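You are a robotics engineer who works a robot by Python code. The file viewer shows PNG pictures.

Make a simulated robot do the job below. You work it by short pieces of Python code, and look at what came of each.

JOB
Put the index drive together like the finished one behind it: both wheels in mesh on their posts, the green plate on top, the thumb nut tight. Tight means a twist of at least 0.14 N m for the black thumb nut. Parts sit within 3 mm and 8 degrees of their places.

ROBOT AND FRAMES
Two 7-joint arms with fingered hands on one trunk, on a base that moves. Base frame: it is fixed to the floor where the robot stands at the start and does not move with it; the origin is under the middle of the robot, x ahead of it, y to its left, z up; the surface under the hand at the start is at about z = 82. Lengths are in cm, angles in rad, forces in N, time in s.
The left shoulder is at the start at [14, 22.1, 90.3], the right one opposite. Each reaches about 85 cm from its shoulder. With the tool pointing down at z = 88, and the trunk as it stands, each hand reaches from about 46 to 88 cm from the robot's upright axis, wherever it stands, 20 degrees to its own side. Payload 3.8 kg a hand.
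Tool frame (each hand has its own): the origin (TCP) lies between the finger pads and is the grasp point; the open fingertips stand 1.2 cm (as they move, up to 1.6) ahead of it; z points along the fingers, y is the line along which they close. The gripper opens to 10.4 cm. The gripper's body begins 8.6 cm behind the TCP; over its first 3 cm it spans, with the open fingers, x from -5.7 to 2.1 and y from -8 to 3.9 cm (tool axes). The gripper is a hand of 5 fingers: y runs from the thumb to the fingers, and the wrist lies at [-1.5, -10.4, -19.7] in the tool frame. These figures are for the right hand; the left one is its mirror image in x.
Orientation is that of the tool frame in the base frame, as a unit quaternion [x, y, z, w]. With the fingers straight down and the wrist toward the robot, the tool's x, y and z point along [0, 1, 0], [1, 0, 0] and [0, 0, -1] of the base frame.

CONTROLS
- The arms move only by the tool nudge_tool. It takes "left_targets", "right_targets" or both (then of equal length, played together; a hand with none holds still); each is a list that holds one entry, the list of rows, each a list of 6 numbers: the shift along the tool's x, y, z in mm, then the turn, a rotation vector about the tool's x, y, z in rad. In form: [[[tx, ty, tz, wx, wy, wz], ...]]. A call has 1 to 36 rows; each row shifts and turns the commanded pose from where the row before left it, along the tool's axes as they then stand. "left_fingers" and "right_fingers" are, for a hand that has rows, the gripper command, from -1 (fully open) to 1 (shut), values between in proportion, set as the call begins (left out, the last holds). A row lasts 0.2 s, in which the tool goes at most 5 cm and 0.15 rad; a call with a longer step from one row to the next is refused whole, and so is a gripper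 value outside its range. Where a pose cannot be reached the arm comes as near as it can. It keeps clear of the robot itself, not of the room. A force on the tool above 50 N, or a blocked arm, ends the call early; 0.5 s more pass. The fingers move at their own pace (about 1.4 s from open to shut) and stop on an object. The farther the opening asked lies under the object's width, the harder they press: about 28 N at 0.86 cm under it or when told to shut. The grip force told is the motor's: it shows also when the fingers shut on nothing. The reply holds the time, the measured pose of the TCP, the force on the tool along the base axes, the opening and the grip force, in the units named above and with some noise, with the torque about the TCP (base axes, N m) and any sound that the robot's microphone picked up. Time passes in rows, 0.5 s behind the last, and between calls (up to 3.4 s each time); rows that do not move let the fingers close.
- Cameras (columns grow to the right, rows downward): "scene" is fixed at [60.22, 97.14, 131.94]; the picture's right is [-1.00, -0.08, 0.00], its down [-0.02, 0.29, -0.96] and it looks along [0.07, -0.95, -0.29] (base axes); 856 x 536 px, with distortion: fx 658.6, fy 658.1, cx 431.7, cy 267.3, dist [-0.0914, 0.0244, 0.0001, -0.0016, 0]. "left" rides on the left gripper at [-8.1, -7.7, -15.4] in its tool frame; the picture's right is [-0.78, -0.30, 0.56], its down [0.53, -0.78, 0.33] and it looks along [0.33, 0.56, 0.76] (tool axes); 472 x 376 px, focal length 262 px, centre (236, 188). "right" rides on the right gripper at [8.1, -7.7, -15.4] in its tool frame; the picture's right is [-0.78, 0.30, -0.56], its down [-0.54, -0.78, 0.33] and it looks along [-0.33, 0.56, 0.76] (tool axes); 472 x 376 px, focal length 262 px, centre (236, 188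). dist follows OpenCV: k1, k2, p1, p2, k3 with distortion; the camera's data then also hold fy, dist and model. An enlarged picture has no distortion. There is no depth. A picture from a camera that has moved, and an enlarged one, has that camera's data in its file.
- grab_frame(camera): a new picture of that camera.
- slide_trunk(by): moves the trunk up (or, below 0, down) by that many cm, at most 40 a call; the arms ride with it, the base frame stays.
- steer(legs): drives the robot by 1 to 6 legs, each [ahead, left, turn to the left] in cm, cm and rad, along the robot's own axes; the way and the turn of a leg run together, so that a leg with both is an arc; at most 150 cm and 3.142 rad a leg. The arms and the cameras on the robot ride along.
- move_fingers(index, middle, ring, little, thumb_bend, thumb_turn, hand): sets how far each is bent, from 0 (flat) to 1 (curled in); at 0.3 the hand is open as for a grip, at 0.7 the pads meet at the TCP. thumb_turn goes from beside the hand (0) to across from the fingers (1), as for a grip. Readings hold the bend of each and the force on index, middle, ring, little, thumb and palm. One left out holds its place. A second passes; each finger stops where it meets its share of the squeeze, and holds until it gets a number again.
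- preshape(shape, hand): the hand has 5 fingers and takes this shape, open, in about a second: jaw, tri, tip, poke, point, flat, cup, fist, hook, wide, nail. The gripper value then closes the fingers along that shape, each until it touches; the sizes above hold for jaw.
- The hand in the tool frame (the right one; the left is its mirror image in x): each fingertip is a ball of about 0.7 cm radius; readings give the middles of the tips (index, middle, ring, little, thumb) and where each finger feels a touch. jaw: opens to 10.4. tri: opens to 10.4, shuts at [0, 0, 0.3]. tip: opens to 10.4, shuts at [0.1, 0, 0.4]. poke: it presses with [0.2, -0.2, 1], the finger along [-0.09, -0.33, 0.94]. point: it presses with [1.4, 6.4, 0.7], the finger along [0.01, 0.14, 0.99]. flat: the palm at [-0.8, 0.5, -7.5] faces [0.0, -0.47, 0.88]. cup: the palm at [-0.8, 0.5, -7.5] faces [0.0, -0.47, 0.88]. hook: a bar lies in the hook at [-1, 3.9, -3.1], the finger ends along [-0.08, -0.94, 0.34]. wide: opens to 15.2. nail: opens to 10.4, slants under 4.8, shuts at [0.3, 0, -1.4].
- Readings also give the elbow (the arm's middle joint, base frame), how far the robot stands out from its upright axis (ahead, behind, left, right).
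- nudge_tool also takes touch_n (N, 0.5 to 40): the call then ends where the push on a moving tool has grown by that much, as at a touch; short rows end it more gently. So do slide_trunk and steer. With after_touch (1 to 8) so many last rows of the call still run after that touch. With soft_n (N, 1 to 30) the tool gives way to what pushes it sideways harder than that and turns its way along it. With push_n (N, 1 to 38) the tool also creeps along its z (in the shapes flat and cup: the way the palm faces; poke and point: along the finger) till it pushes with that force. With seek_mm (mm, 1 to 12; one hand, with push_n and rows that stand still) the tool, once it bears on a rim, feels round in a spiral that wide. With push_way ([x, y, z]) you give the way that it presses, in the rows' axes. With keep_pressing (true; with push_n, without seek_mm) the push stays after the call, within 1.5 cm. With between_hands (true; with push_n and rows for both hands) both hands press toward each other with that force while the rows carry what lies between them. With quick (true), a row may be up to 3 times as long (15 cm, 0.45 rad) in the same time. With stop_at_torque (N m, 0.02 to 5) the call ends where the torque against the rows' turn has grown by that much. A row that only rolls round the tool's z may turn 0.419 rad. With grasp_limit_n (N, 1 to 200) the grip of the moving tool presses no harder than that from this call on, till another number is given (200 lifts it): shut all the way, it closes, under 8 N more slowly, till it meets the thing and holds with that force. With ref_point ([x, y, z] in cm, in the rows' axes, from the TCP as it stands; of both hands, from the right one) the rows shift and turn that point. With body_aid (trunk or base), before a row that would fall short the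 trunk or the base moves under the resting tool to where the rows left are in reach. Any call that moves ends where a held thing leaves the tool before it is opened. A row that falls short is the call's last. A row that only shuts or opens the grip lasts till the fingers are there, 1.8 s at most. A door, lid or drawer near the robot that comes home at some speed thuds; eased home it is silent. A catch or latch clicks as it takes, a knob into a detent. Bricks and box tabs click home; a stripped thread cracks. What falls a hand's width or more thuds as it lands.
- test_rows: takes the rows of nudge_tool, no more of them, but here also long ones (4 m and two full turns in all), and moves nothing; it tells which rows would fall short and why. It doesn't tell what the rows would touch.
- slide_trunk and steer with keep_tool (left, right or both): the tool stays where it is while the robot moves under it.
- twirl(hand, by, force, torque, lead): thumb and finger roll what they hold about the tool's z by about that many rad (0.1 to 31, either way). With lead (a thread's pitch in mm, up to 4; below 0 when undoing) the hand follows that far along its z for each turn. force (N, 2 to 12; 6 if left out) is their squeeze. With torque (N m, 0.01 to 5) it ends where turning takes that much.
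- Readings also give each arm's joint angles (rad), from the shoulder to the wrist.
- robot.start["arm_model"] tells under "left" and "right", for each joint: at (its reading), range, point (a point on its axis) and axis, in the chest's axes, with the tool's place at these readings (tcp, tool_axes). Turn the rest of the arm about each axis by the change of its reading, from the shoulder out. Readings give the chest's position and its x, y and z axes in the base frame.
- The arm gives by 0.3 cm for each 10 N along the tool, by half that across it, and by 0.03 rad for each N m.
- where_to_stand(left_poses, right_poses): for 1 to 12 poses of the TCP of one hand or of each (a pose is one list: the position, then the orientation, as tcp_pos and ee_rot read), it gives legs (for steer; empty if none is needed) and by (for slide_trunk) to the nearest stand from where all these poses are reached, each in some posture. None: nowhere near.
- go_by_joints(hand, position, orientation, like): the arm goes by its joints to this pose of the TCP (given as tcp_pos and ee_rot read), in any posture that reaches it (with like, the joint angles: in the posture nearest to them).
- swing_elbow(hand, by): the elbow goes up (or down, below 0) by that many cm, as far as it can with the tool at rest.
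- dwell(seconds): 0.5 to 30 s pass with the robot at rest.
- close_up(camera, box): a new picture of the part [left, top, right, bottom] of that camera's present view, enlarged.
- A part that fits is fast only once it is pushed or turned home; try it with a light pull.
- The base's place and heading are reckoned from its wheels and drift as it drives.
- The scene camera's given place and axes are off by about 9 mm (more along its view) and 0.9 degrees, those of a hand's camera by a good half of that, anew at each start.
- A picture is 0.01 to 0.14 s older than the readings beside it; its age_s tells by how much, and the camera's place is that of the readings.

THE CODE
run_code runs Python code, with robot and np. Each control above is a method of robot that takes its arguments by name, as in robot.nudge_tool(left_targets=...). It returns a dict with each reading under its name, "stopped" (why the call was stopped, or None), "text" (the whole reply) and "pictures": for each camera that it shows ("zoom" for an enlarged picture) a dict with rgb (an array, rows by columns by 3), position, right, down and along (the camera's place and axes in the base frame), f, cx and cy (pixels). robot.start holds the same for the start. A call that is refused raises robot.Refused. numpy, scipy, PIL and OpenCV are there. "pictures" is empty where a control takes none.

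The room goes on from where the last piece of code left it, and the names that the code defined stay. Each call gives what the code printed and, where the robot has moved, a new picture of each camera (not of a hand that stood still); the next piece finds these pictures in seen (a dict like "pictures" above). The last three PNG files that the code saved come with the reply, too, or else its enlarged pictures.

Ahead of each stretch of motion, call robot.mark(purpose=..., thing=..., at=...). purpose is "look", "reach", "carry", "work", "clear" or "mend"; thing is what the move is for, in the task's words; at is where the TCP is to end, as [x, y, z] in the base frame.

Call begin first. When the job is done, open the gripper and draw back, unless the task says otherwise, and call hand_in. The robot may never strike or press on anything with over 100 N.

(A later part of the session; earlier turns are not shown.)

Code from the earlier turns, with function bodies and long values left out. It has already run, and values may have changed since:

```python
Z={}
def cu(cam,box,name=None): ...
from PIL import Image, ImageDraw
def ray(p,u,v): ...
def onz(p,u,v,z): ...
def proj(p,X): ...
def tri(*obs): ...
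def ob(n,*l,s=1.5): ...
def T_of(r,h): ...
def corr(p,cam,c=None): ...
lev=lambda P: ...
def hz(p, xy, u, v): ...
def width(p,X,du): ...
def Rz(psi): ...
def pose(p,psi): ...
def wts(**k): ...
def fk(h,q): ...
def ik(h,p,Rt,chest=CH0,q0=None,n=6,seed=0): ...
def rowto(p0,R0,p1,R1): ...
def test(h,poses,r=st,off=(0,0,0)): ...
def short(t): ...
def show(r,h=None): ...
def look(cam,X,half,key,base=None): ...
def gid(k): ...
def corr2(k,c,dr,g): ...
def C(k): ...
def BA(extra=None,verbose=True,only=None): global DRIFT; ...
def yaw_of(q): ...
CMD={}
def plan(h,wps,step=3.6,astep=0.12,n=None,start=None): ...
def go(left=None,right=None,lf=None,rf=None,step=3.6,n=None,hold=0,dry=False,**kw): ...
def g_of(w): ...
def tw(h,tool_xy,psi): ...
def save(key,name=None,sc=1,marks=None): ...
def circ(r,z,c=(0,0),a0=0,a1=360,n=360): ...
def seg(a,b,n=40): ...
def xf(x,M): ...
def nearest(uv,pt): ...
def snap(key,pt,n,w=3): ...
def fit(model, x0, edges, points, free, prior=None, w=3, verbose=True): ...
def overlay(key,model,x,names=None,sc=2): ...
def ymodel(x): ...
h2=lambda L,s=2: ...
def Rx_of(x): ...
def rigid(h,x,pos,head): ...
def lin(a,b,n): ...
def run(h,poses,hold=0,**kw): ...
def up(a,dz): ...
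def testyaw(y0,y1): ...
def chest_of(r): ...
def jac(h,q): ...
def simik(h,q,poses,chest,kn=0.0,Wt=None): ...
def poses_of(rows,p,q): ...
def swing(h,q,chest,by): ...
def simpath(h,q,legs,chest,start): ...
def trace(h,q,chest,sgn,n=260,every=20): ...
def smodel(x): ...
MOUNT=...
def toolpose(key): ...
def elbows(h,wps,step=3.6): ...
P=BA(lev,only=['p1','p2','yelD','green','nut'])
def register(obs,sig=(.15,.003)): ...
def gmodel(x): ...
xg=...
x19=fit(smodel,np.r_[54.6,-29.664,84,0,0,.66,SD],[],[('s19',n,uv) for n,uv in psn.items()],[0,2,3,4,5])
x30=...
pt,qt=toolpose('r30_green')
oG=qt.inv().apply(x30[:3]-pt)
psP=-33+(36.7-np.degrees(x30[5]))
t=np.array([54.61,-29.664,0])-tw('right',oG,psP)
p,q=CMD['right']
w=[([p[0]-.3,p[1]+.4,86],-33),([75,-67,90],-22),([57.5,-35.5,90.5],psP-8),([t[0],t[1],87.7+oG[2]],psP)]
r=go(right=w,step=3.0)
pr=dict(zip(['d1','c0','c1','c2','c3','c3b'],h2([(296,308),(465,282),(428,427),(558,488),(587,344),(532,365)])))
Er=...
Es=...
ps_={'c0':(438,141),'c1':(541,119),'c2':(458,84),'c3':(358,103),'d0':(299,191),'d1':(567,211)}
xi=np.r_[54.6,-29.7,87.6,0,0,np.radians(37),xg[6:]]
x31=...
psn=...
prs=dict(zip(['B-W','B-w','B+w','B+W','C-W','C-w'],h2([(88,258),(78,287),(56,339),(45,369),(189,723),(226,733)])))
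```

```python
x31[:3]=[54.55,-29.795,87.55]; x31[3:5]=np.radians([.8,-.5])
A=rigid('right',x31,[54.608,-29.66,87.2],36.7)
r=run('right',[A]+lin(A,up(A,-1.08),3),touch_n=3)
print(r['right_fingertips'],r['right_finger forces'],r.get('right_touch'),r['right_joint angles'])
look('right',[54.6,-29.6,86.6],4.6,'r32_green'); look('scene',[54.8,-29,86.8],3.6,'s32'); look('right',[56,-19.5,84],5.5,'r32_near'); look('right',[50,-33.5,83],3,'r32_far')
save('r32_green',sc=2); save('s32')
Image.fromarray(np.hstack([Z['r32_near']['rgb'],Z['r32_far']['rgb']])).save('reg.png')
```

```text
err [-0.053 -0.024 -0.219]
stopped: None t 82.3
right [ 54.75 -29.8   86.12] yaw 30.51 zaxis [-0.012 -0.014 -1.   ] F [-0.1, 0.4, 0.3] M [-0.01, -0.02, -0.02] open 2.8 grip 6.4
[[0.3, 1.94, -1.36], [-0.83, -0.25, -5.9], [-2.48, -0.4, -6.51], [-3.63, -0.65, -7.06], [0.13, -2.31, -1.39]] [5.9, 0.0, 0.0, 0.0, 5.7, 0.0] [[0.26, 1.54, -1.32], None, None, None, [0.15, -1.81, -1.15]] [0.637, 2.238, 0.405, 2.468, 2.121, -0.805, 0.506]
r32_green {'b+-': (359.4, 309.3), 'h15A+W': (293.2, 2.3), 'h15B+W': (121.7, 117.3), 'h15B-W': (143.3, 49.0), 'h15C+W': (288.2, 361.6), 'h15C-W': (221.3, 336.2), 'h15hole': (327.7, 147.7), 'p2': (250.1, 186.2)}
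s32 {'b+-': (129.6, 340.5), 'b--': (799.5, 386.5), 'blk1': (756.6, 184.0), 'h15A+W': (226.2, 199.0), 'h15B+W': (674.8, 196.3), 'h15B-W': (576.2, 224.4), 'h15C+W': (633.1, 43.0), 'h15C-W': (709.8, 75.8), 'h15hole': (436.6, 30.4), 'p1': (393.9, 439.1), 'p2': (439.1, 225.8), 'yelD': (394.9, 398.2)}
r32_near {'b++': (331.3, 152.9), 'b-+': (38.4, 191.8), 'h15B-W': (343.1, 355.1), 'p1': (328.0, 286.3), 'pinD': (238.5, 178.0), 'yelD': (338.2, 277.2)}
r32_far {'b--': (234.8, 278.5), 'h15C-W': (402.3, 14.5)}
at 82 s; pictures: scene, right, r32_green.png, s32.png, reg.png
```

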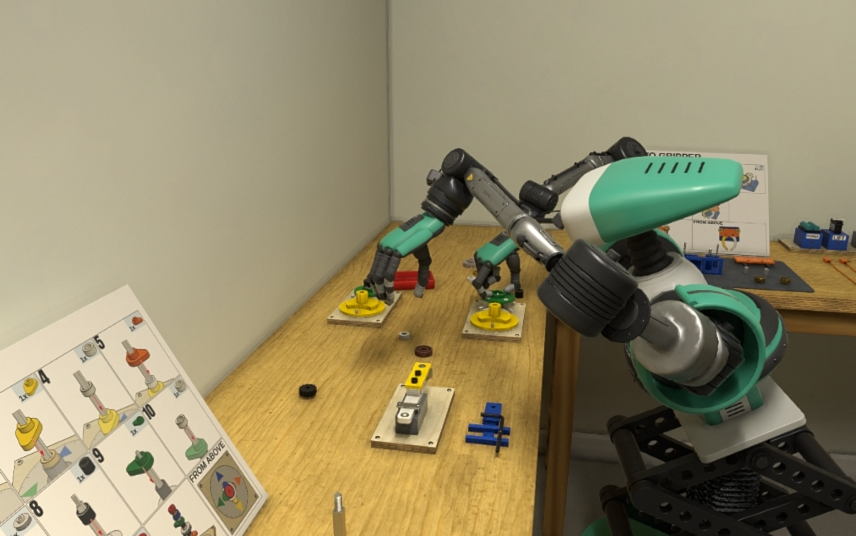

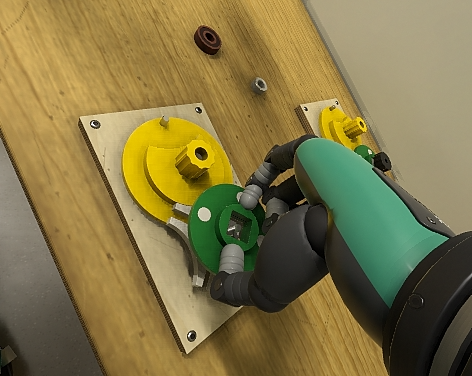

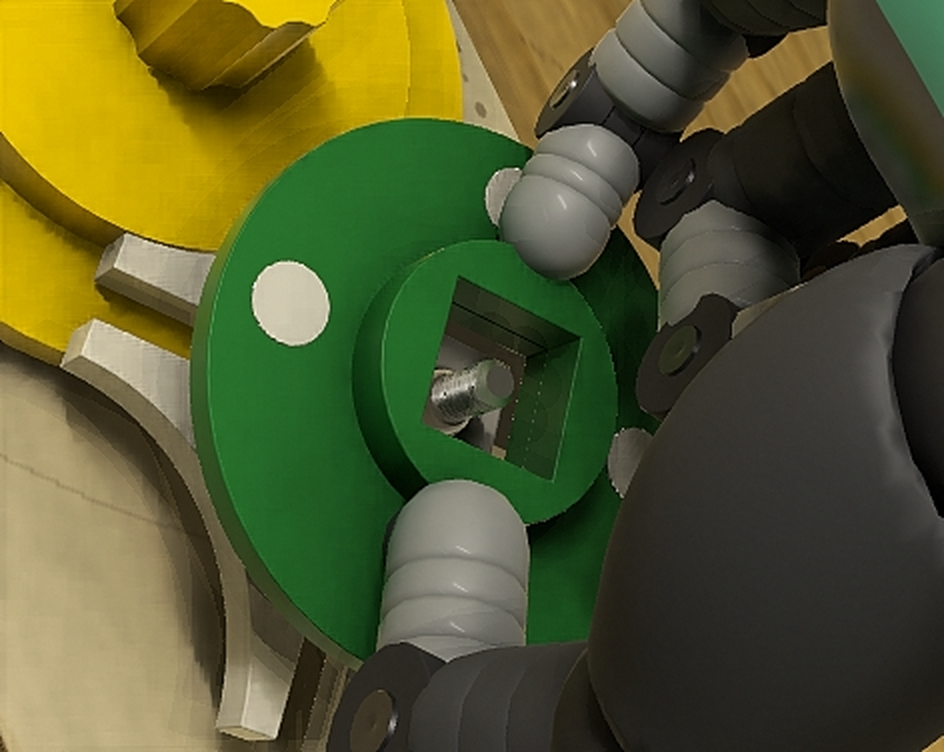

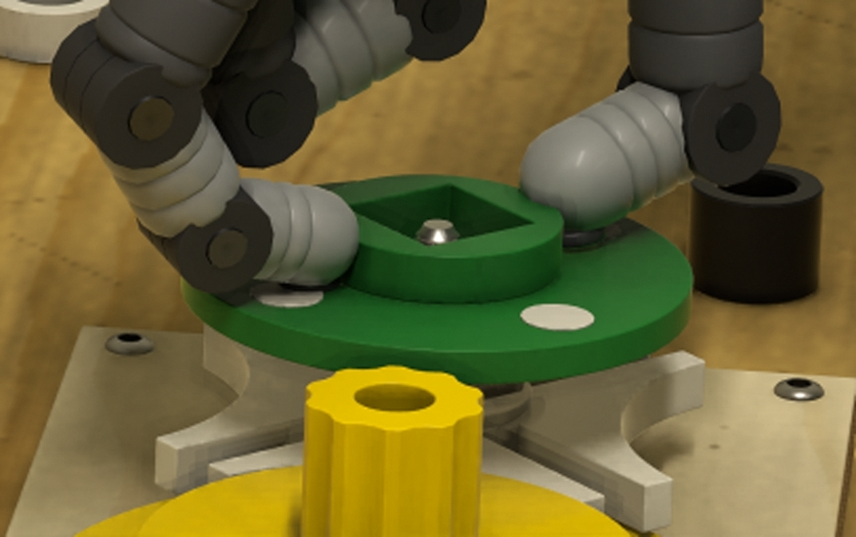

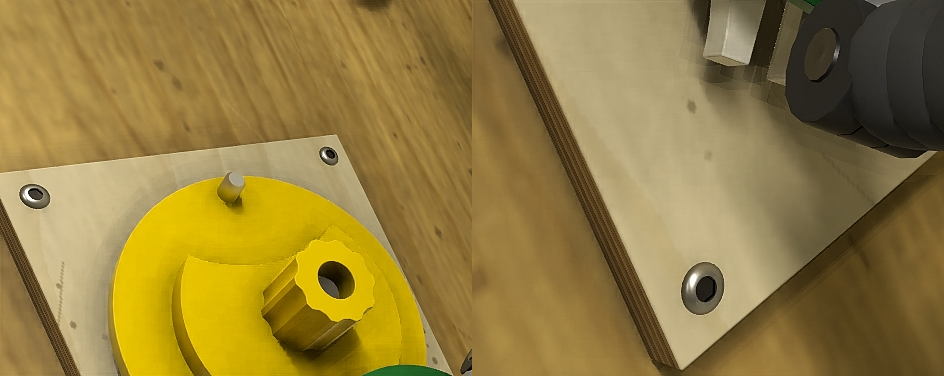

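```python
register([('b++','r32_near',330,155),('b-+','r32_near',36,194.5),('pinD','r32_near',236,180),('yelD','r32_near',336,279.5),('b--','r32_far',234.5,287),('p2','r32_green',*h2([(497,380)])[0])])
pr=dict(zip(['d1','c0','c1','c2','c3','c3b'],h2([(290,302),(458,275),(422,421),(553,482),(581,337),(526,358)])))
Er=[('r32_green','dtop',h2([(414,118),(314,149),(239,234),(209,374),(239,524),(314,624),(649,274)])),('r32_green','dbot',h2([(191,384),(209,504),(274,609)])),('r32_green','btop',h2([(474,240),(404,279),(382,364),(409,454),(616,394),(589,484)]))]
Es=[('s32','dtop',[(692,278),(650,312),(550,340),(430,348),(320,337),(660,240)]),('s32','dbot',[(682,324),(590,365),(320,370),(222,335)]),('s32','btop',[(432,175),(562,225),(490,254),(410,255)]),('s32','bbot',[(440,301),(530,289)])]
ps_={'c0':(426,245),'c1':(533,222),'c2':(450,185),'c3':(348,206),'d1':(557,316)}
x32=fit(gmodel,xi,Er+Es,[('r32_green',n,uv) for n,uv in pr.items()]+[('s32',n,uv) for n,uv in ps_.items()],list(range(6)),w=2)
fit(gmodel,xi,Er,[('r32_green',n,uv) for n,uv in pr.items()],list(range(6)),w=2);
```

```text
reg [ 0.091  0.027 -0.028] [ 0.127 -0.025 -0.068] res [-0.3 -0.3 -0.5  0.3  0.4  0.3  0.6  0.3 -0.8 -0.4  1.1 -0.1]
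pos [ 54.619 -29.657  86.117] rot deg [ 0.752  0.022 36.467] dims [3.52  0.487 1.7   1.173 0.936 2.62 ] 
 sd [0.009 0.01  0.008 0.004 0.005 0.006] rms 1.98 max 6.7
pos [ 54.653 -29.674  86.041] rot deg [-0.22 -0.43 36.66] dims [3.52  0.487 1.7   1.173 0.936 2.62 ] 
 sd [0.043 0.013 0.055 0.01  0.009 0.007] rms 0.44 max 1.1
at 82 s; pictures: none, as the robot has not moved
```

```python
a=(CMD['right'][0]+[-0.02,0,0],CMD['right'][1])
r=run('right',lin(a,up(a,-1.5),6),touch_n=3)
print(r['right_fingertips'],r['right_finger forces'],r.get('right_touch'),r['right_joint angles'],r['chest position'])
look('right',[54.6,-29.6,85.6],4.6,'r33_green'); look('scene',[54.8,-29,86.8],3.6,'s33')
save('r33_green',sc=2); save('s33')
```

```text
err [ 0.037 -0.174 -0.019]
stopped: None t 83.8
right [ 54.82 -29.95  84.82] yaw 30.51 zaxis [-0.01  -0.013 -1.   ] F [-0.8, -0.6, 2.2] M [0.02, -0.01, 0.01] open 2.8 grip 5.8
[[0.3, 2.05, -1.41], [-0.83, -0.25, -5.9], [-2.48, -0.4, -6.51], [-3.63, -0.65, -7.06], [0.09, -2.33, -1.53]] [7.5, 0.0, 0.1, 0.0, 6.7, 0.0] [[0.32, 1.6, -1.11], None, None, None, [0.13, -1.82, -1.23]] [0.627, 2.243, 0.379, 2.492, 2.077, -0.766, 0.531] [21.7, -16.03, 92.81]
r33_green {'b+-': (380.5, 304.5), 'h15B+W': (146.2, 102.6), 'h15B-W': (167.3, 32.3), 'h15C+W': (320.8, 358.5), 'h15C-W': (252.1, 332.0), 'h15hole': (359.6, 135.1), 'p2': (275.3, 176.7)}
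s33 {'b+-': (129.6, 340.5), 'b--': (799.5, 386.5), 'blk1': (756.6, 184.0), 'h15A+W': (226.2, 199.0), 'h15B+W': (674.8, 196.3), 'h15B-W': (576.2, 224.4), 'h15C+W': (633.1, 43.0), 'h15C-W': (709.8, 75.8), 'h15hole': (436.6, 30.4), 'p1': (393.9, 439.1), 'p2': (439.1, 225.8), 'yelD': (394.9, 398.2)}
at 84 s; pictures: scene, right, r33_green.png, s33.png
```

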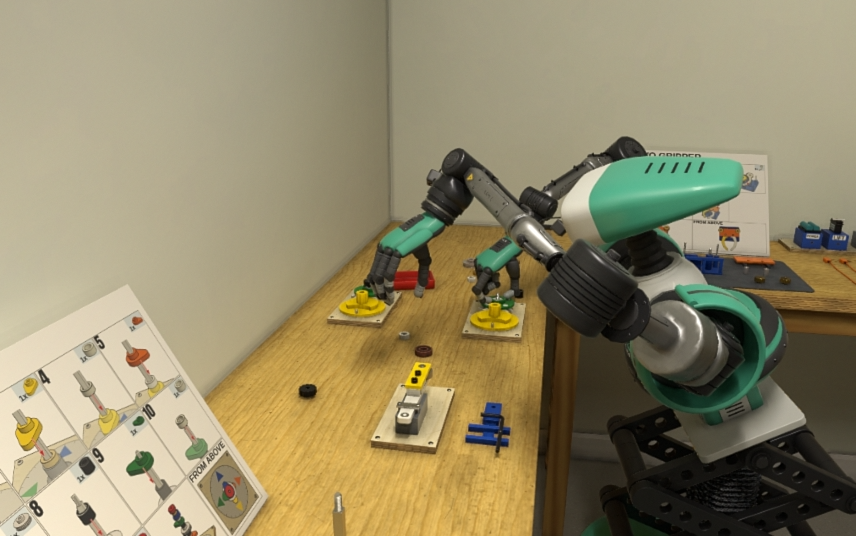

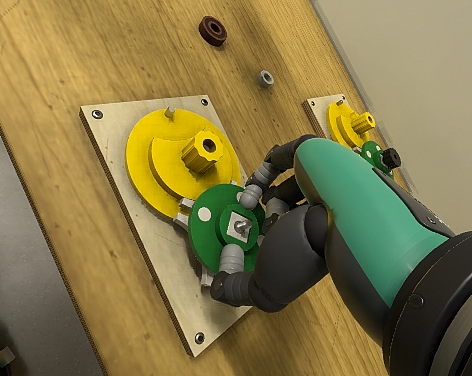

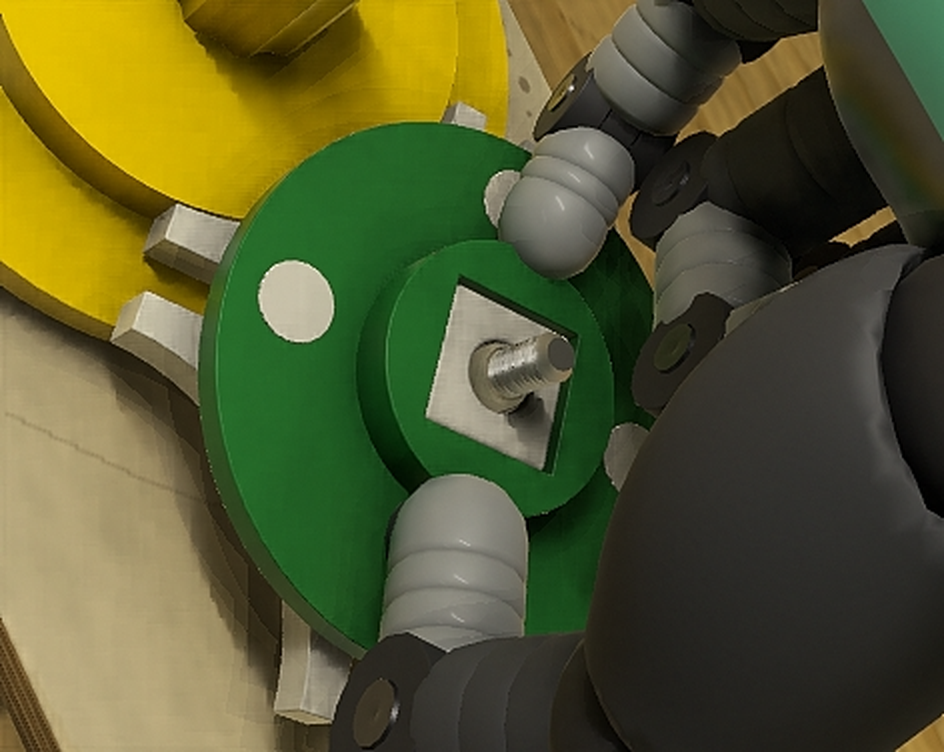

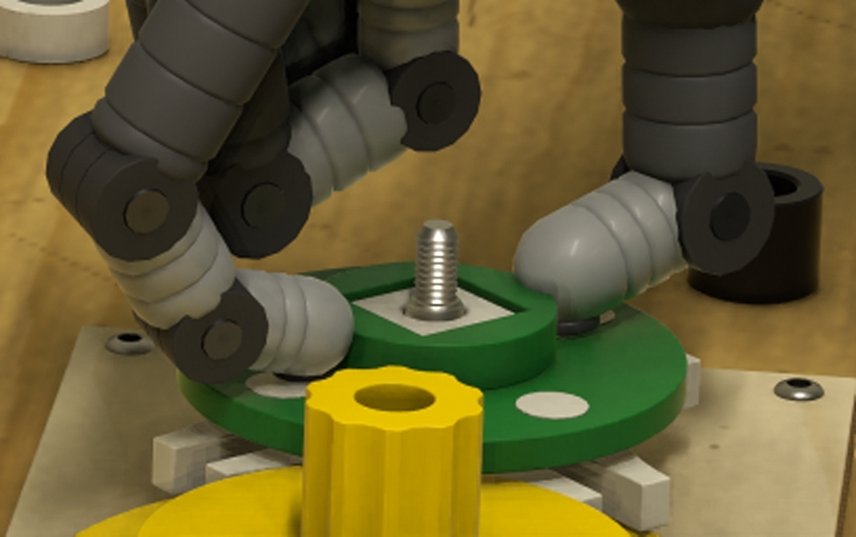

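```python
a=CMD['right']
robot.mark(purpose='clear',thing='green plate',at=[58,-56,99])
r=run('right',[up(a,.03)]*2+[up(a,.4),up(a,1.6),(a[0]+[0,0,4.2],Rz(30))],right_fingers=g_of(4.2))
N=P['nut']
robot.mark(purpose='reach',thing='thumb nut',at=[float(N[0]),float(N[1]),83.2])
r=show(robot.preshape(shape='tip',hand='left'),'left'); print(r['left_fingertips'])
pl,ql=T_of(r,'left'); CMD['left']=(pl,Rz(yaw_of(ql)))
ch=chest_of(r)
for yp,yn in((0,-50),(0,-30),(-15,-40)):
    print(yp,yn)
    simpath('left',r['left_joint angles'],[('nut',[([82,3.5,91],yp+5),([N[0],N[1],86],yp),([N[0],N[1],83.1],yp)]),('post',[([N[0],N[1],87],yp),([76,-6,93],yp-12),([58,-26,93],yn+5),([54.6,-29.66,89],yn),([54.6,-29.66,87.2],yn)])],ch,CMD['left'])
simpath('right',r['right_joint angles'],[('park',[([55,-34,94],26),([58,-58,99],0)])],ch,CMD['right'])
look('scene',[54.8,-29,86.8],3.6,'s34')
```

```text
err [-0.093 -0.124 -0.099]
stopped: None t 86.0
right [ 54.69 -29.9   88.94] yaw 30.41 zaxis [-0.001 -0.002 -1.   ] F [0.0, -0.1, -0.3] M [-0.02, -0.01, -0.01] open 4.34 grip 0.1
stopped: None t 86.9
left [71.38 -4.25 95.8 ] yaw 22.43 zaxis [-0.006  0.002 -1.   ] F [0.2, 1.1, -1.4] M [0.0, -0.04, -0.01] open 9.38 grip 0.1
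[[0.0, 5.75, 0.2], [0.88, -0.39, -4.55], [2.53, -0.77, -4.98], [3.62, -0.93, -5.66], [0.01, -5.97, 0.29]]
0 -50
   nut elbow end [47. 25. 98.] min z 97.7 q [ 2.36  0.79 -1.69  1.42  1.38 -1.19  0.68] margin 0.29
   post elbow end [ 51.  12. 104.] min z 98.2 q [ 2.51  0.31 -1.47  1.98  1.58 -1.19  0.92] margin 0.41
0 -30
   nut elbow end [47. 25. 98.] min z 97.7 q [ 2.36  0.79 -1.69  1.42  1.38 -1.19  0.68] margin 0.29
   post elbow end [ 50.  10. 107.] min z 98.2 q [ 2.6   0.22 -1.5   1.97  1.53 -1.34  1.32] margin 0.32
-15 -40
   nut elbow end [47. 25. 97.] min z 96.7 q [ 2.31  0.81 -1.62  1.37  1.52 -1.13  0.33] margin 0.29
   post elbow end [ 50.  11. 106.] min z 97.1 q [ 2.58  0.27 -1.5   1.98  1.55 -1.24  1.13] margin 0.35
   park elbow end [ 20. -65. 102.] min z 101.7 q [ 1.18  1.98 -0.08  1.88  1.97 -1.44  0.25] margin 0.12
s34 {'b+-': (129.6, 340.5), 'b--': (799.5, 386.5), 'blk1': (756.6, 184.0), 'h15A+W': (226.2, 199.0), 'h15B+W': (674.8, 196.3), 'h15B-W': (576.2, 224.4), 'h15C+W': (633.1, 43.0), 'h15C-W': (709.8, 75.8), 'h15hole': (436.6, 30.4), 'p1': (393.9, 439.1), 'p2': (439.1, 225.8), 'yelD': (394.9, 398.2)}
at 89 s; pictures: scene, right, left, 287_zoom.png
```

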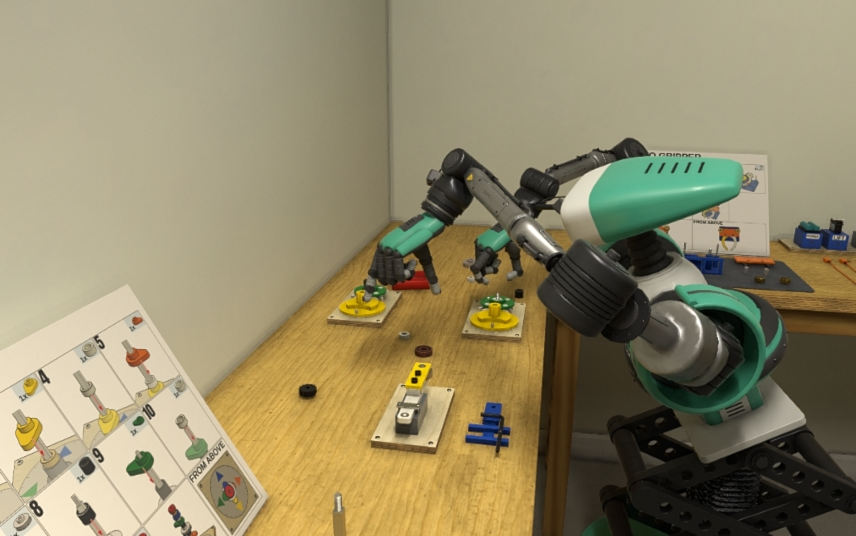

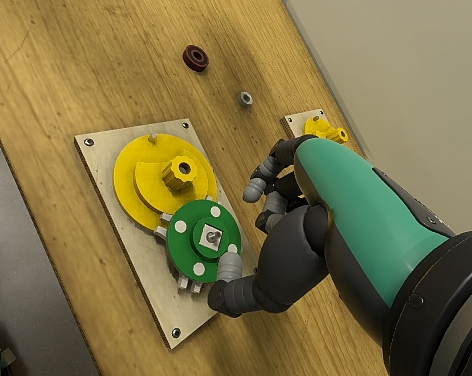

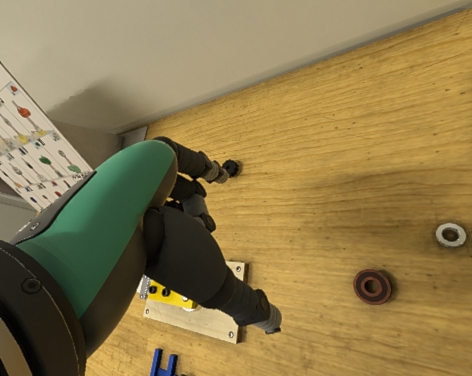

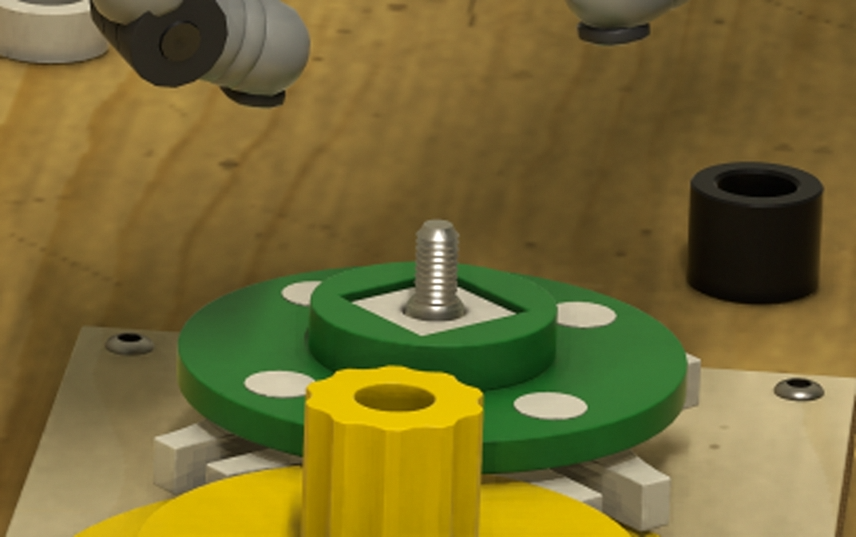

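```python
wr=[([54.3,-34,94],30),([52,-53,100],28)]; wl=[([82,3.5,91.5],5),([N[0],N[1],86.0],0)]
if elbows('right',wr)>97 and elbows('left',wl)>96:
    r=go(left=wl,right=wr,lf=g_of(4.5))
    print(r['left_fingertips'],r['left_elbow'],r['right_elbow'])
    look('left',N+[0,0,-.5],3.2,'l35_nut'); look('scene',N+[0,0,1],3.5,'s35_nut'); look('right',[54.8,-27.5,85.5],6,'r35')
    save('l35_nut',sc=2); save('s35_nut'); save('r35',sc=2)
```

```text
right elbow min z 93.9 end [ 24.4 -67.3  94.1] [ 1.76  1.66 -0.34  1.94  2.05 -1.78  0.03]
at 89 s; pictures: none, as the robot has not moved
```

```python
for pk,y_ in[([58,-56,99],0),([56,-54,97],10),([55,-52,96],15),([54,-52,98],0),([52,-52,96],5),([56,-54,97],20)]:
    wr=[([55,-34,93.5],27),(pk,y_)]; elbows('right',wr)
    q=Rz(y_); t_,M_=MOUNT['right']; Mb=q.as_matrix()@M_
    print('   ',pk,y_,proj(dict(position=np.array(pk)+q.apply(t_),right=Mb[:,0],down=Mb[:,1],along=Mb[:,2],f=262,cx=236,cy=188),P['p2']))
```

```text
right elbow min z 102.4 end [ 19.9 -64.7 102.4] [ 1.15  2.01 -0.03  1.92  1.98 -1.43  0.3 ]
    [58, -56, 99] 0 [-194.829  126.484]
right elbow min z 99.0 end [ 19.6 -65.8  99. ] [ 1.39  1.92 -0.22  2.02  2.   -1.46  0.2 ]
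    [56, -54, 97] 10 [-75.393  76.625]
right elbow min z 98.0 end [ 19.3 -66.   98.1] [ 1.48  1.9  -0.29  2.08  2.04 -1.45  0.17]
    [55, -52, 96] 15 [-12.942  72.674]
right elbow min z 100.8 end [ 17.6 -64.8 100.8] [ 1.37  2.01 -0.13  2.11  2.01 -1.47  0.43]
    [54, -52, 98] 0 [-70.214 117.979]
right elbow min z 98.4 end [ 15.7 -64.9  98.4] [ 1.61  2.02 -0.36  2.19  2.04 -1.46  0.33]
    [52, -52, 96] 5 [-26.757  75.444]
right elbow min z 97.4 end [ 21.1 -66.5  97.4] [ 1.43  1.84 -0.24  1.96  2.05 -1.51  0.03]
    [56, -54, 97] 20 [-16.788  57.129]
at 89 s; pictures: none, as the robot has not moved
```

```python
wr=[([55,-34,93.5],27),([58,-56,99],0)]
if elbows('right',wr)>97 and elbows('left',wl)>96:
    r=go(left=wl,right=wr,lf=g_of(4.5))
    print(r['left_fingertips'],r['left_elbow'],r['right_elbow'])
    look('left',N+[0,0,-.5],3.2,'l35_nut'); look('scene',N+[0,0,1],3.5,'s35_nut')
    save('l35_nut',sc=2); save('s35_nut')
```

```text
right elbow min z 102.4 end [ 19.9 -64.7 102.4] [ 1.15  2.01 -0.03  1.92  1.98 -1.43  0.3 ]
left elbow min z 98.7 end [47.1 24.1 98.7] [ 2.39  0.76 -1.67  1.38  1.41 -1.24  0.65]
left err [-0.153 -0.15   0.05 ]
right err [ 0.01 -0.09 -0.11]
stopped: None t 93.9
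left [85.11  6.1  86.05] yaw 0.00 zaxis [-0.004  0.004 -1.   ] F [0.1, 0.2, -0.1] M [0.0, 0.01, -0.01] open 4.51 grip 0.1
right [ 58.01 -56.09  98.89] yaw 0.16 zaxis [-0.004 -0.007 -1.   ] F [-0.3, -1.3, 0.1] M [-0.02, -0.03, -0.02] open 4.33 grip 0.0
[[-0.04, 2.88, 0.35], [0.83, -0.27, -4.73], [2.54, -0.72, -5.47], [3.64, -0.76, -6.14], [-0.03, -3.03, 0.31]] [47.28, 23.97, 98.68] [19.47, -64.53, 102.64]
l35_nut {'nut': (221.7, 181.2)}
s35_nut {'nut': (434.5, 339.6)}
at 94 s; pictures: scene, right, left, l35_nut.png, s35_nut.png
```

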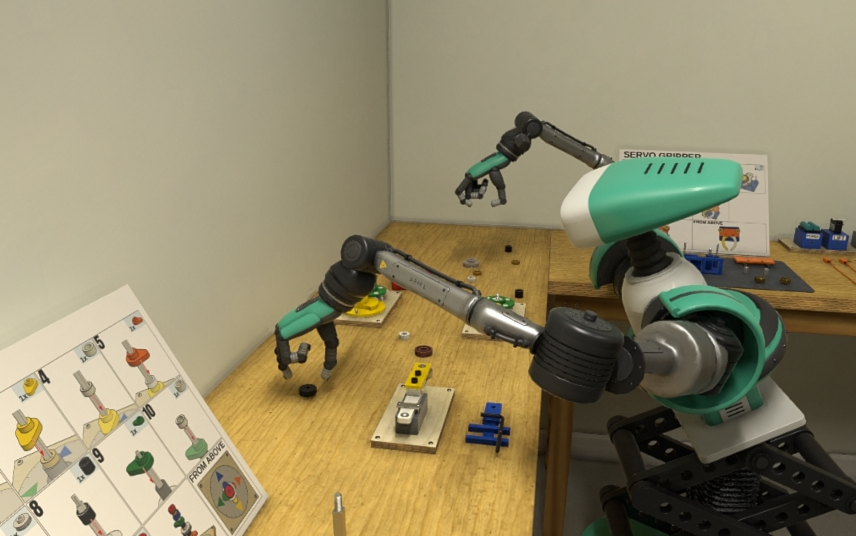

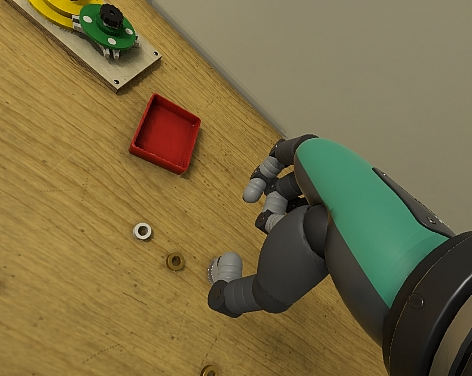

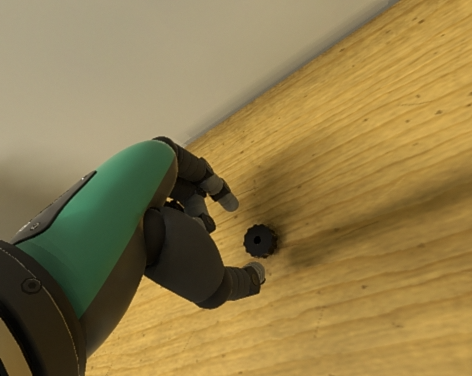

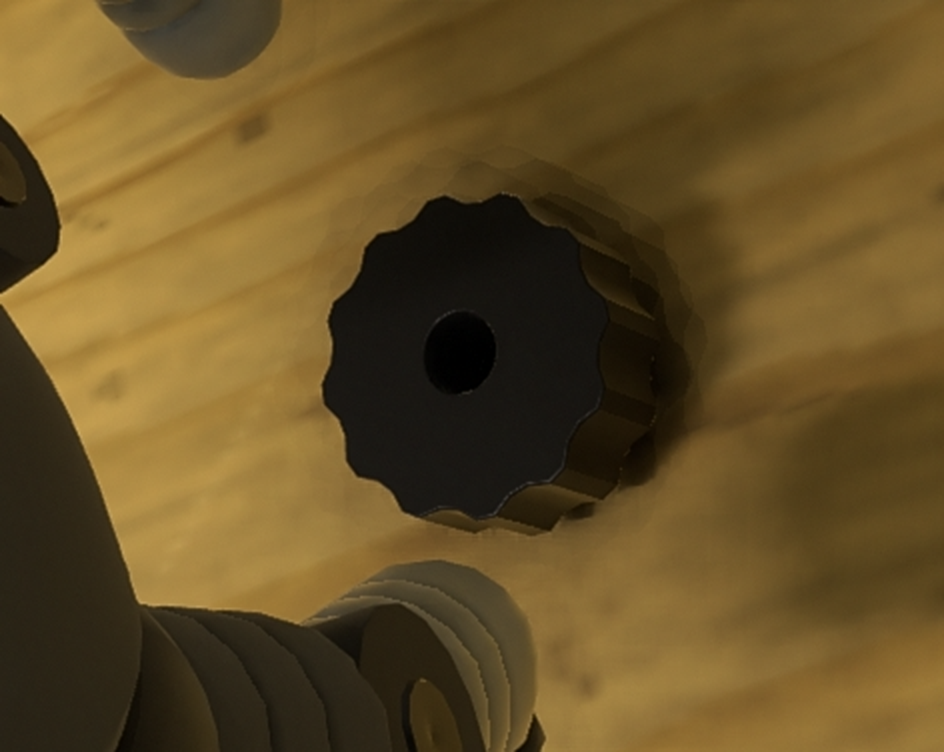

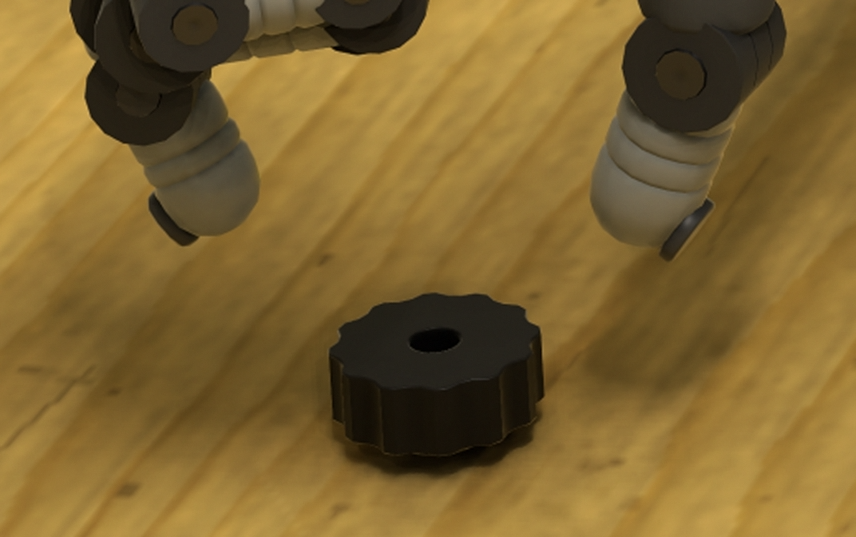

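```python
pt,qt=toolpose('l35_nut'); print(pt)
res_={}
for n,a_,b_ in(('nut',(460,352),(434.5,339.5)),('index',(205,3),(209,187)),('thumb',(445,655),(645,192))):
    X,e=tri((C('l35_nut'),*h2([a_])[0]),(C('s35_nut'),*b_)); res_[n]=X; print(n,X,e,qt.inv().apply(X-pt))
print('mid tips - nut',(res_['index']+res_['thumb'])/2-res_['nut'])
print('nut d',width(C('s35_nut'),N,544-330), 'knurl h',hz(C('s35_nut'),N[:2]+[-.35,1.38],425,390),hz(C('s35_nut'),N[:2]+[-.35,1.38],425,455))
```

```text
[85.168  6.176 86.044]
nut [85.304  6.108 83.207] [0.0, 0.0] [-0.084  0.146  2.837]
index [88.209  6.201 85.398] [0.0, 0.0] [0.02  3.043 0.637]
thumb [82.374  6.06  85.482] [0.02, 0.02] [-0.118 -2.792  0.571]
mid tips - nut [-0.013  0.022  2.233]
nut d 2.861826588936254 knurl h [85.035  7.664 83.294] [85.082  7.678 82.341]
at 94 s; pictures: none, as the robot has not moved
```

```python
a=CMD['left']
r=run('left',[up(a,-1.1),up(a,-2.0),up(a,-2.45),up(a,-2.65)],touch_n=3)
print(r['left_finger forces'],r.get('left_touch'))
r=run('left',[CMD['left']]*5,left_fingers=1,grasp_limit_n=8)
print(r['left_fingertips'],r['left_finger forces'],r.get('left_touch'))
look('left',N+[0,0,-.5],3.2,'l36_nut'); look('scene',N+[0,0,.5],3.5,'s36_nut')
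```

```text
err [-0.093 -0.05   0.04 ]
stopped: None t 95.5
left [85.17  6.2  83.39] yaw 0.00 zaxis [-0.004  0.004 -1.   ] F [-0.4, 0.0, 0.1] M [0.04, 0.0, 0.01] open 4.51 grip 0.0
[0.1, 0.0, 0.1, 0.0, 0.1, 0.0] None
err [-0.093 -0.07   0.05 ]
stopped: None t 97.8
left [85.17  6.18 83.4 ] yaw 0.00 zaxis [-0.004  0.004 -1.   ] F [-0.2, 0.3, 0.0] M [0.02, 0.0, 0.0] open 2.32 grip 8.0
[[-0.11, 1.59, 0.38], [0.88, -0.25, -5.63], [2.54, -0.69, -6.33], [3.62, -0.77, -6.91], [0.02, -2.14, 0.24]] [6.9, 0.0, 0.0, 0.0, 7.0, 0.0] [[-0.1, 1.19, 0.43], None, None, None, [-0.03, -1.53, 0.24]]
l36_nut {'nut': (219.1, 181.7)}
s36_nut {'nut': (435.0, 303.9)}
at 98 s; pictures: scene, left, 299_zoom.png, 301_zoom.png
```

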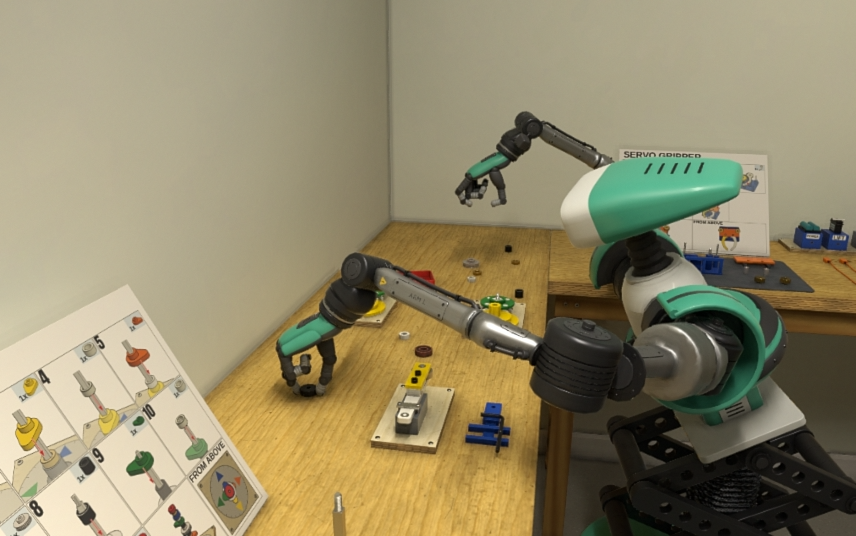

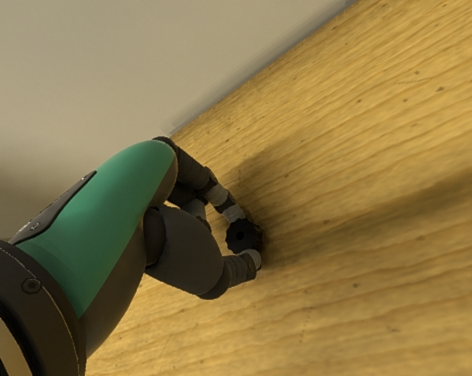

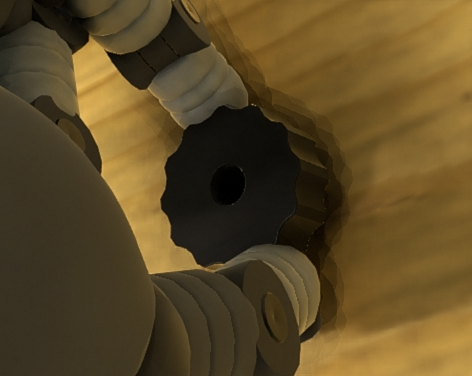

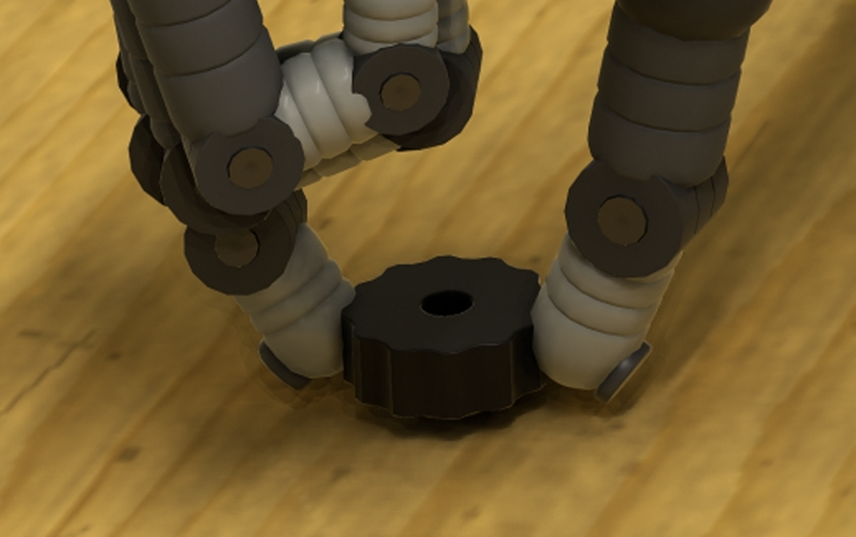

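```python
p,q=CMD['left']; psN=-15
t=np.array([54.617,-29.664,0])-tw('left',(-0.05,-0.15),psN)
w=[([p[0]-.3,p[1]-.3,86],0),([76,-6,92.5],-5),([58,-25.5,92.5],psN+2),([t[0],t[1],89.3],psN)]
if elbows('left',w+[([t[0],t[1],87.3],psN)])>96:
    robot.mark(purpose='carry',thing='thumb nut',at=[float(t[0]),float(t[1]),88.6])
    r=go(left=w,step=3.3)
    print(r['left_fingertips'],r['left_finger forces'],r['left_elbow'],[l for l in r['text'].split('\n') if 'allow' in l])
    look('left',[54.6,-29.6,87.5],3.2,'l37_nut'); look('scene',[54.7,-29.5,87.5],3.2,'s37'); look('left',[54.8,-29,84],10.5,'l37_all')
    save('l37_nut',sc=2); save('s37'); save('l37_all',sc=2)
```

```text
left elbow min z 98.1 end [ 49.4   7.1 107.6] [ 2.64  0.14 -1.51  1.92  1.53 -1.48  1.57]
left err [-0.065 -0.135  0.19 ]
stopped: None t 102.1
left [ 54.71 -29.79  89.49] yaw -14.70 zaxis [-0.001  0.002 -1.   ] F [-0.8, -0.3, 0.1] M [0.01, 0.0, -0.04] open 2.3 grip 7.7
[[0.05, 1.62, 0.41], [0.9, -0.21, -5.87], [2.51, -0.48, -6.63], [3.73, -0.51, -7.08], [0.02, -2.14, 0.24]] [6.8, 0.0, 0.1, 0.1, 7.0, 0.1] [50.01, 7.03, 106.98] ["left joints allow a turn about the tool's z of: [2.967, -0.873]"]
l37_nut {'h15C+W': (432.4, 167.0), 'h15C-W': (409.2, 283.2), 'h15hole': (143.7, 155.7), 'p2': (248.6, 187.8)}
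s37 {'b+-': (118.2, 409.2), 'b--': (797.7, 455.8), 'blk1': (754.2, 250.5), 'h15A+W': (216.2, 265.7), 'h15B+W': (671.2, 263.0), 'h15B-W': (571.2, 291.4), 'h15C+W': (628.9, 107.5), 'h15C-W': (706.7, 140.8), 'h15hole': (429.6, 94.7), 'p1': (386.3, 509.2), 'p2': (432.1, 292.9), 'wr2': (36.2, 59.0), 'yelD': (387.3, 467.8)}
l37_all {'b++': (94.6, 221.8), 'b+-': (282.1, 67.0), 'b-+': (140.5, 371.7), 'b--': (392.4, 204.0), 'bear': (6.1, 212.2), 'h15A+W': (131.5, 167.7), 'h15B+W': (189.8, 263.4), 'h15B-W': (161.7, 251.7), 'h15C+W': (281.6, 165.5), 'h15C-W': (273.6, 205.8), 'h15hole': (181.5, 161.6), 'm-+': (57.3, 42.3), 'p1': (143.6, 239.4), 'p2': (217.9, 172.7), 'pinD': (111.6, 279.6), 'wring': (43.6, 122.9), 'yelD': (136.8, 238.7)}
at 102 s; pictures: scene, left, l37_nut.png, s37.png, l37_all.png
```

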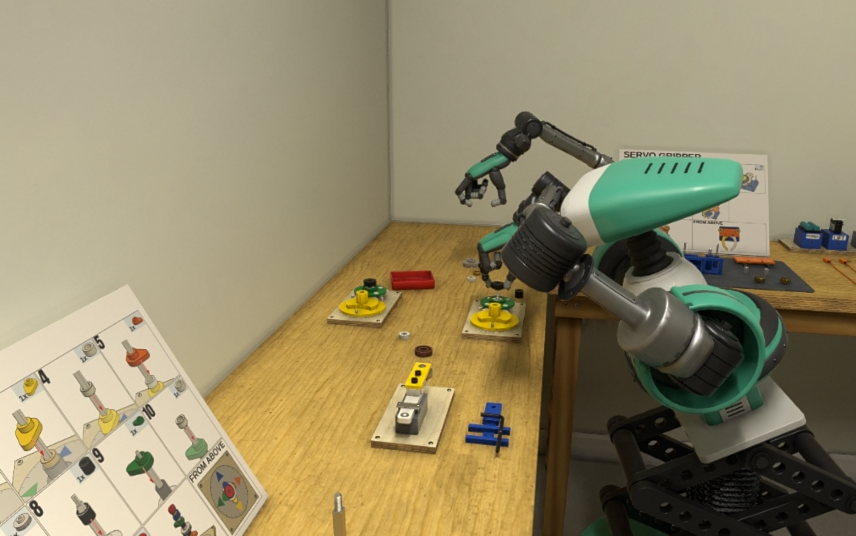

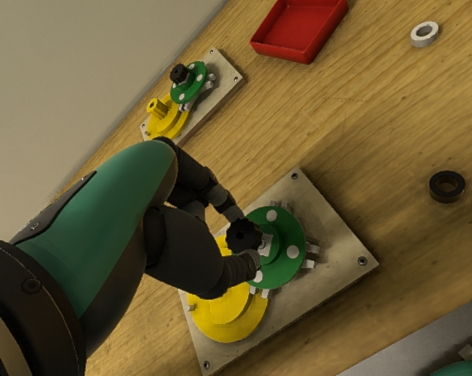

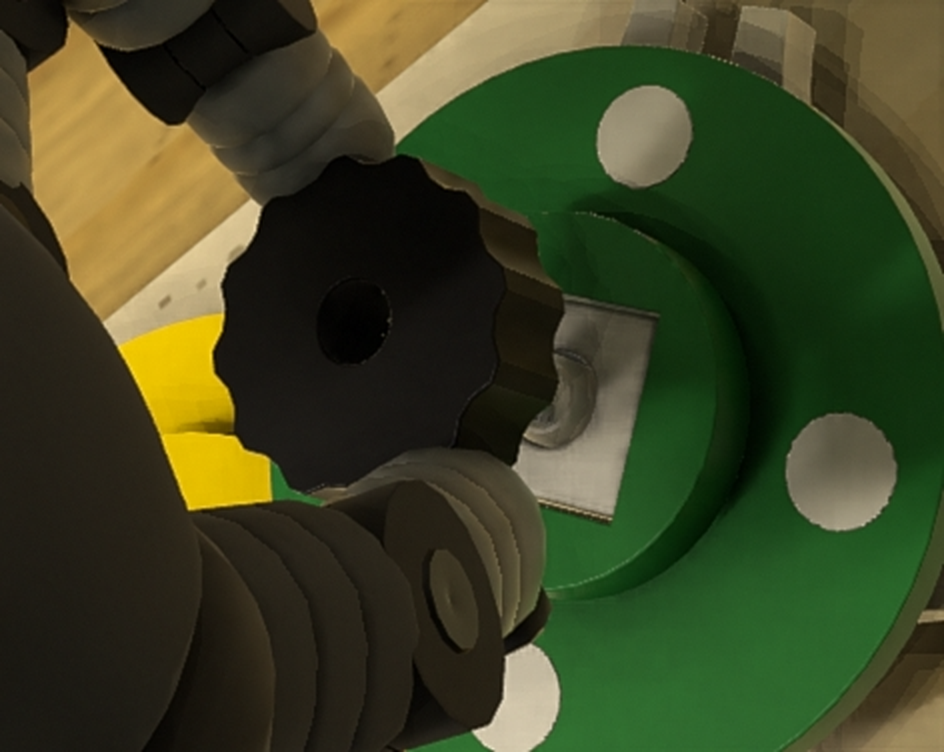

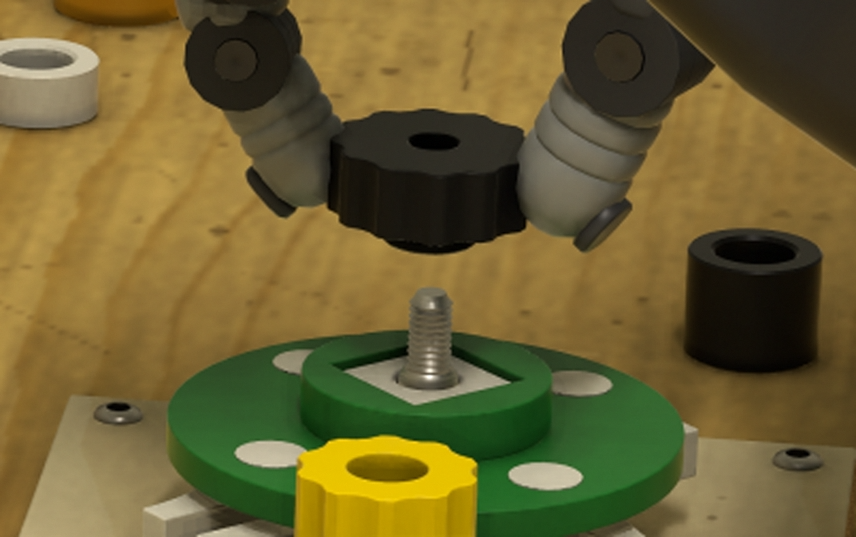

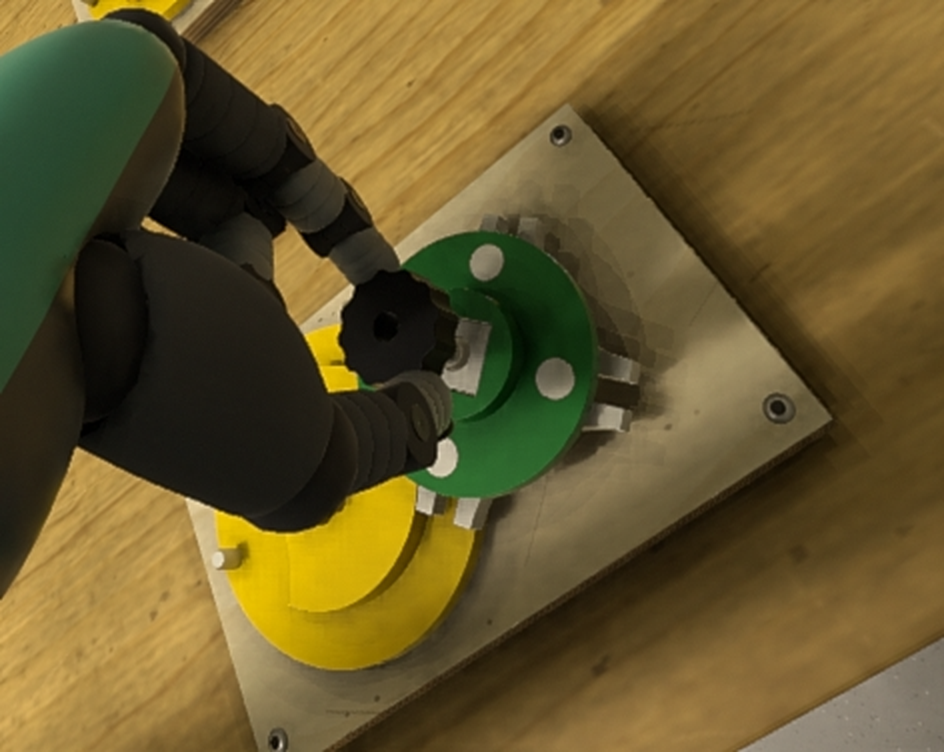

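```python
register([('b+-','l37_all',*h2([(560,134)])[0]),('b--','l37_all',*h2([(778,407)])[0]),('b-+','l37_all',*h2([(275,740)])[0]),('pinD','l37_all',*h2([(218,558)])[0])])
def nmodel(x):
    Rn,hn,hk,rc=x[6:10]; return dict(top=circ(Rn,hn),bot=circ(Rn,hk),col=circ(rc,0),hole=[0,0,hn])
En=[('l37_nut','top',h2([(340,157),(410,157),(470,193),(502,265),(498,365),(290,490),(238,445),(214,355),(226,272),(268,200)])),
    ('l37_nut','bot',h2([(537,233),(563,296),(558,380)])),
    ('s37','top',[(345,122),(380,112),(432,109),(482,115),(520,129),(497,169),(447,176),(392,173),(348,161)]),
    ('s37','bot',[(345,224),(390,239),(443,243),(493,237)]),('s37','col',[(428,253),(400,249),(458,249)])]
xn=fit(nmodel,[54.6,-29.7,87.9,0,0,0,1.43,1.4,.38,.65],En,[('l37_nut','hole',h2([(354,321)])[0]),('s37','hole',(434,141))],[0,1,2,3,4,6,8,9],w=0)
print('top',xf(xn,np.array([0,0,1.4])),tri((C('l37_nut'),*h2([(354,321)])[0]),(C('s37'),434,141)),'post',P['p2'])
overlay('s37',nmodel,xn,sc=1); overlay('l37_nut',nmodel,xn)
print('shoulder',proj(C('l37_nut'),[*P['p2'][:2],85.95])*2+.5)
```

```text
reg [-0.096 -0.07  -0.044] [-0.076  0.053  0.074] res [-0.2 -0.2 -0.1 -0.1  0.4  0.6  0.2 -0.3]
pos [ 54.581 -29.723  87.86 ] rot deg [0.087 1.272 0.   ] dims [1.399 1.4   0.459 0.534] 
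 sd [0.02  0.013 0.009 0.007 0.012 0.008 0.013 0.052] rms 1.91 max 4.8
top [ 54.612 -29.725  89.26 ] (array([ 54.627, -29.726,  89.261]), [0.04, 0.04]) post [ 54.617 -29.664  87.136]
shoulder [546.361 394.633]
at 102 s; pictures: s37_o.png, l37_nut_o.png
```

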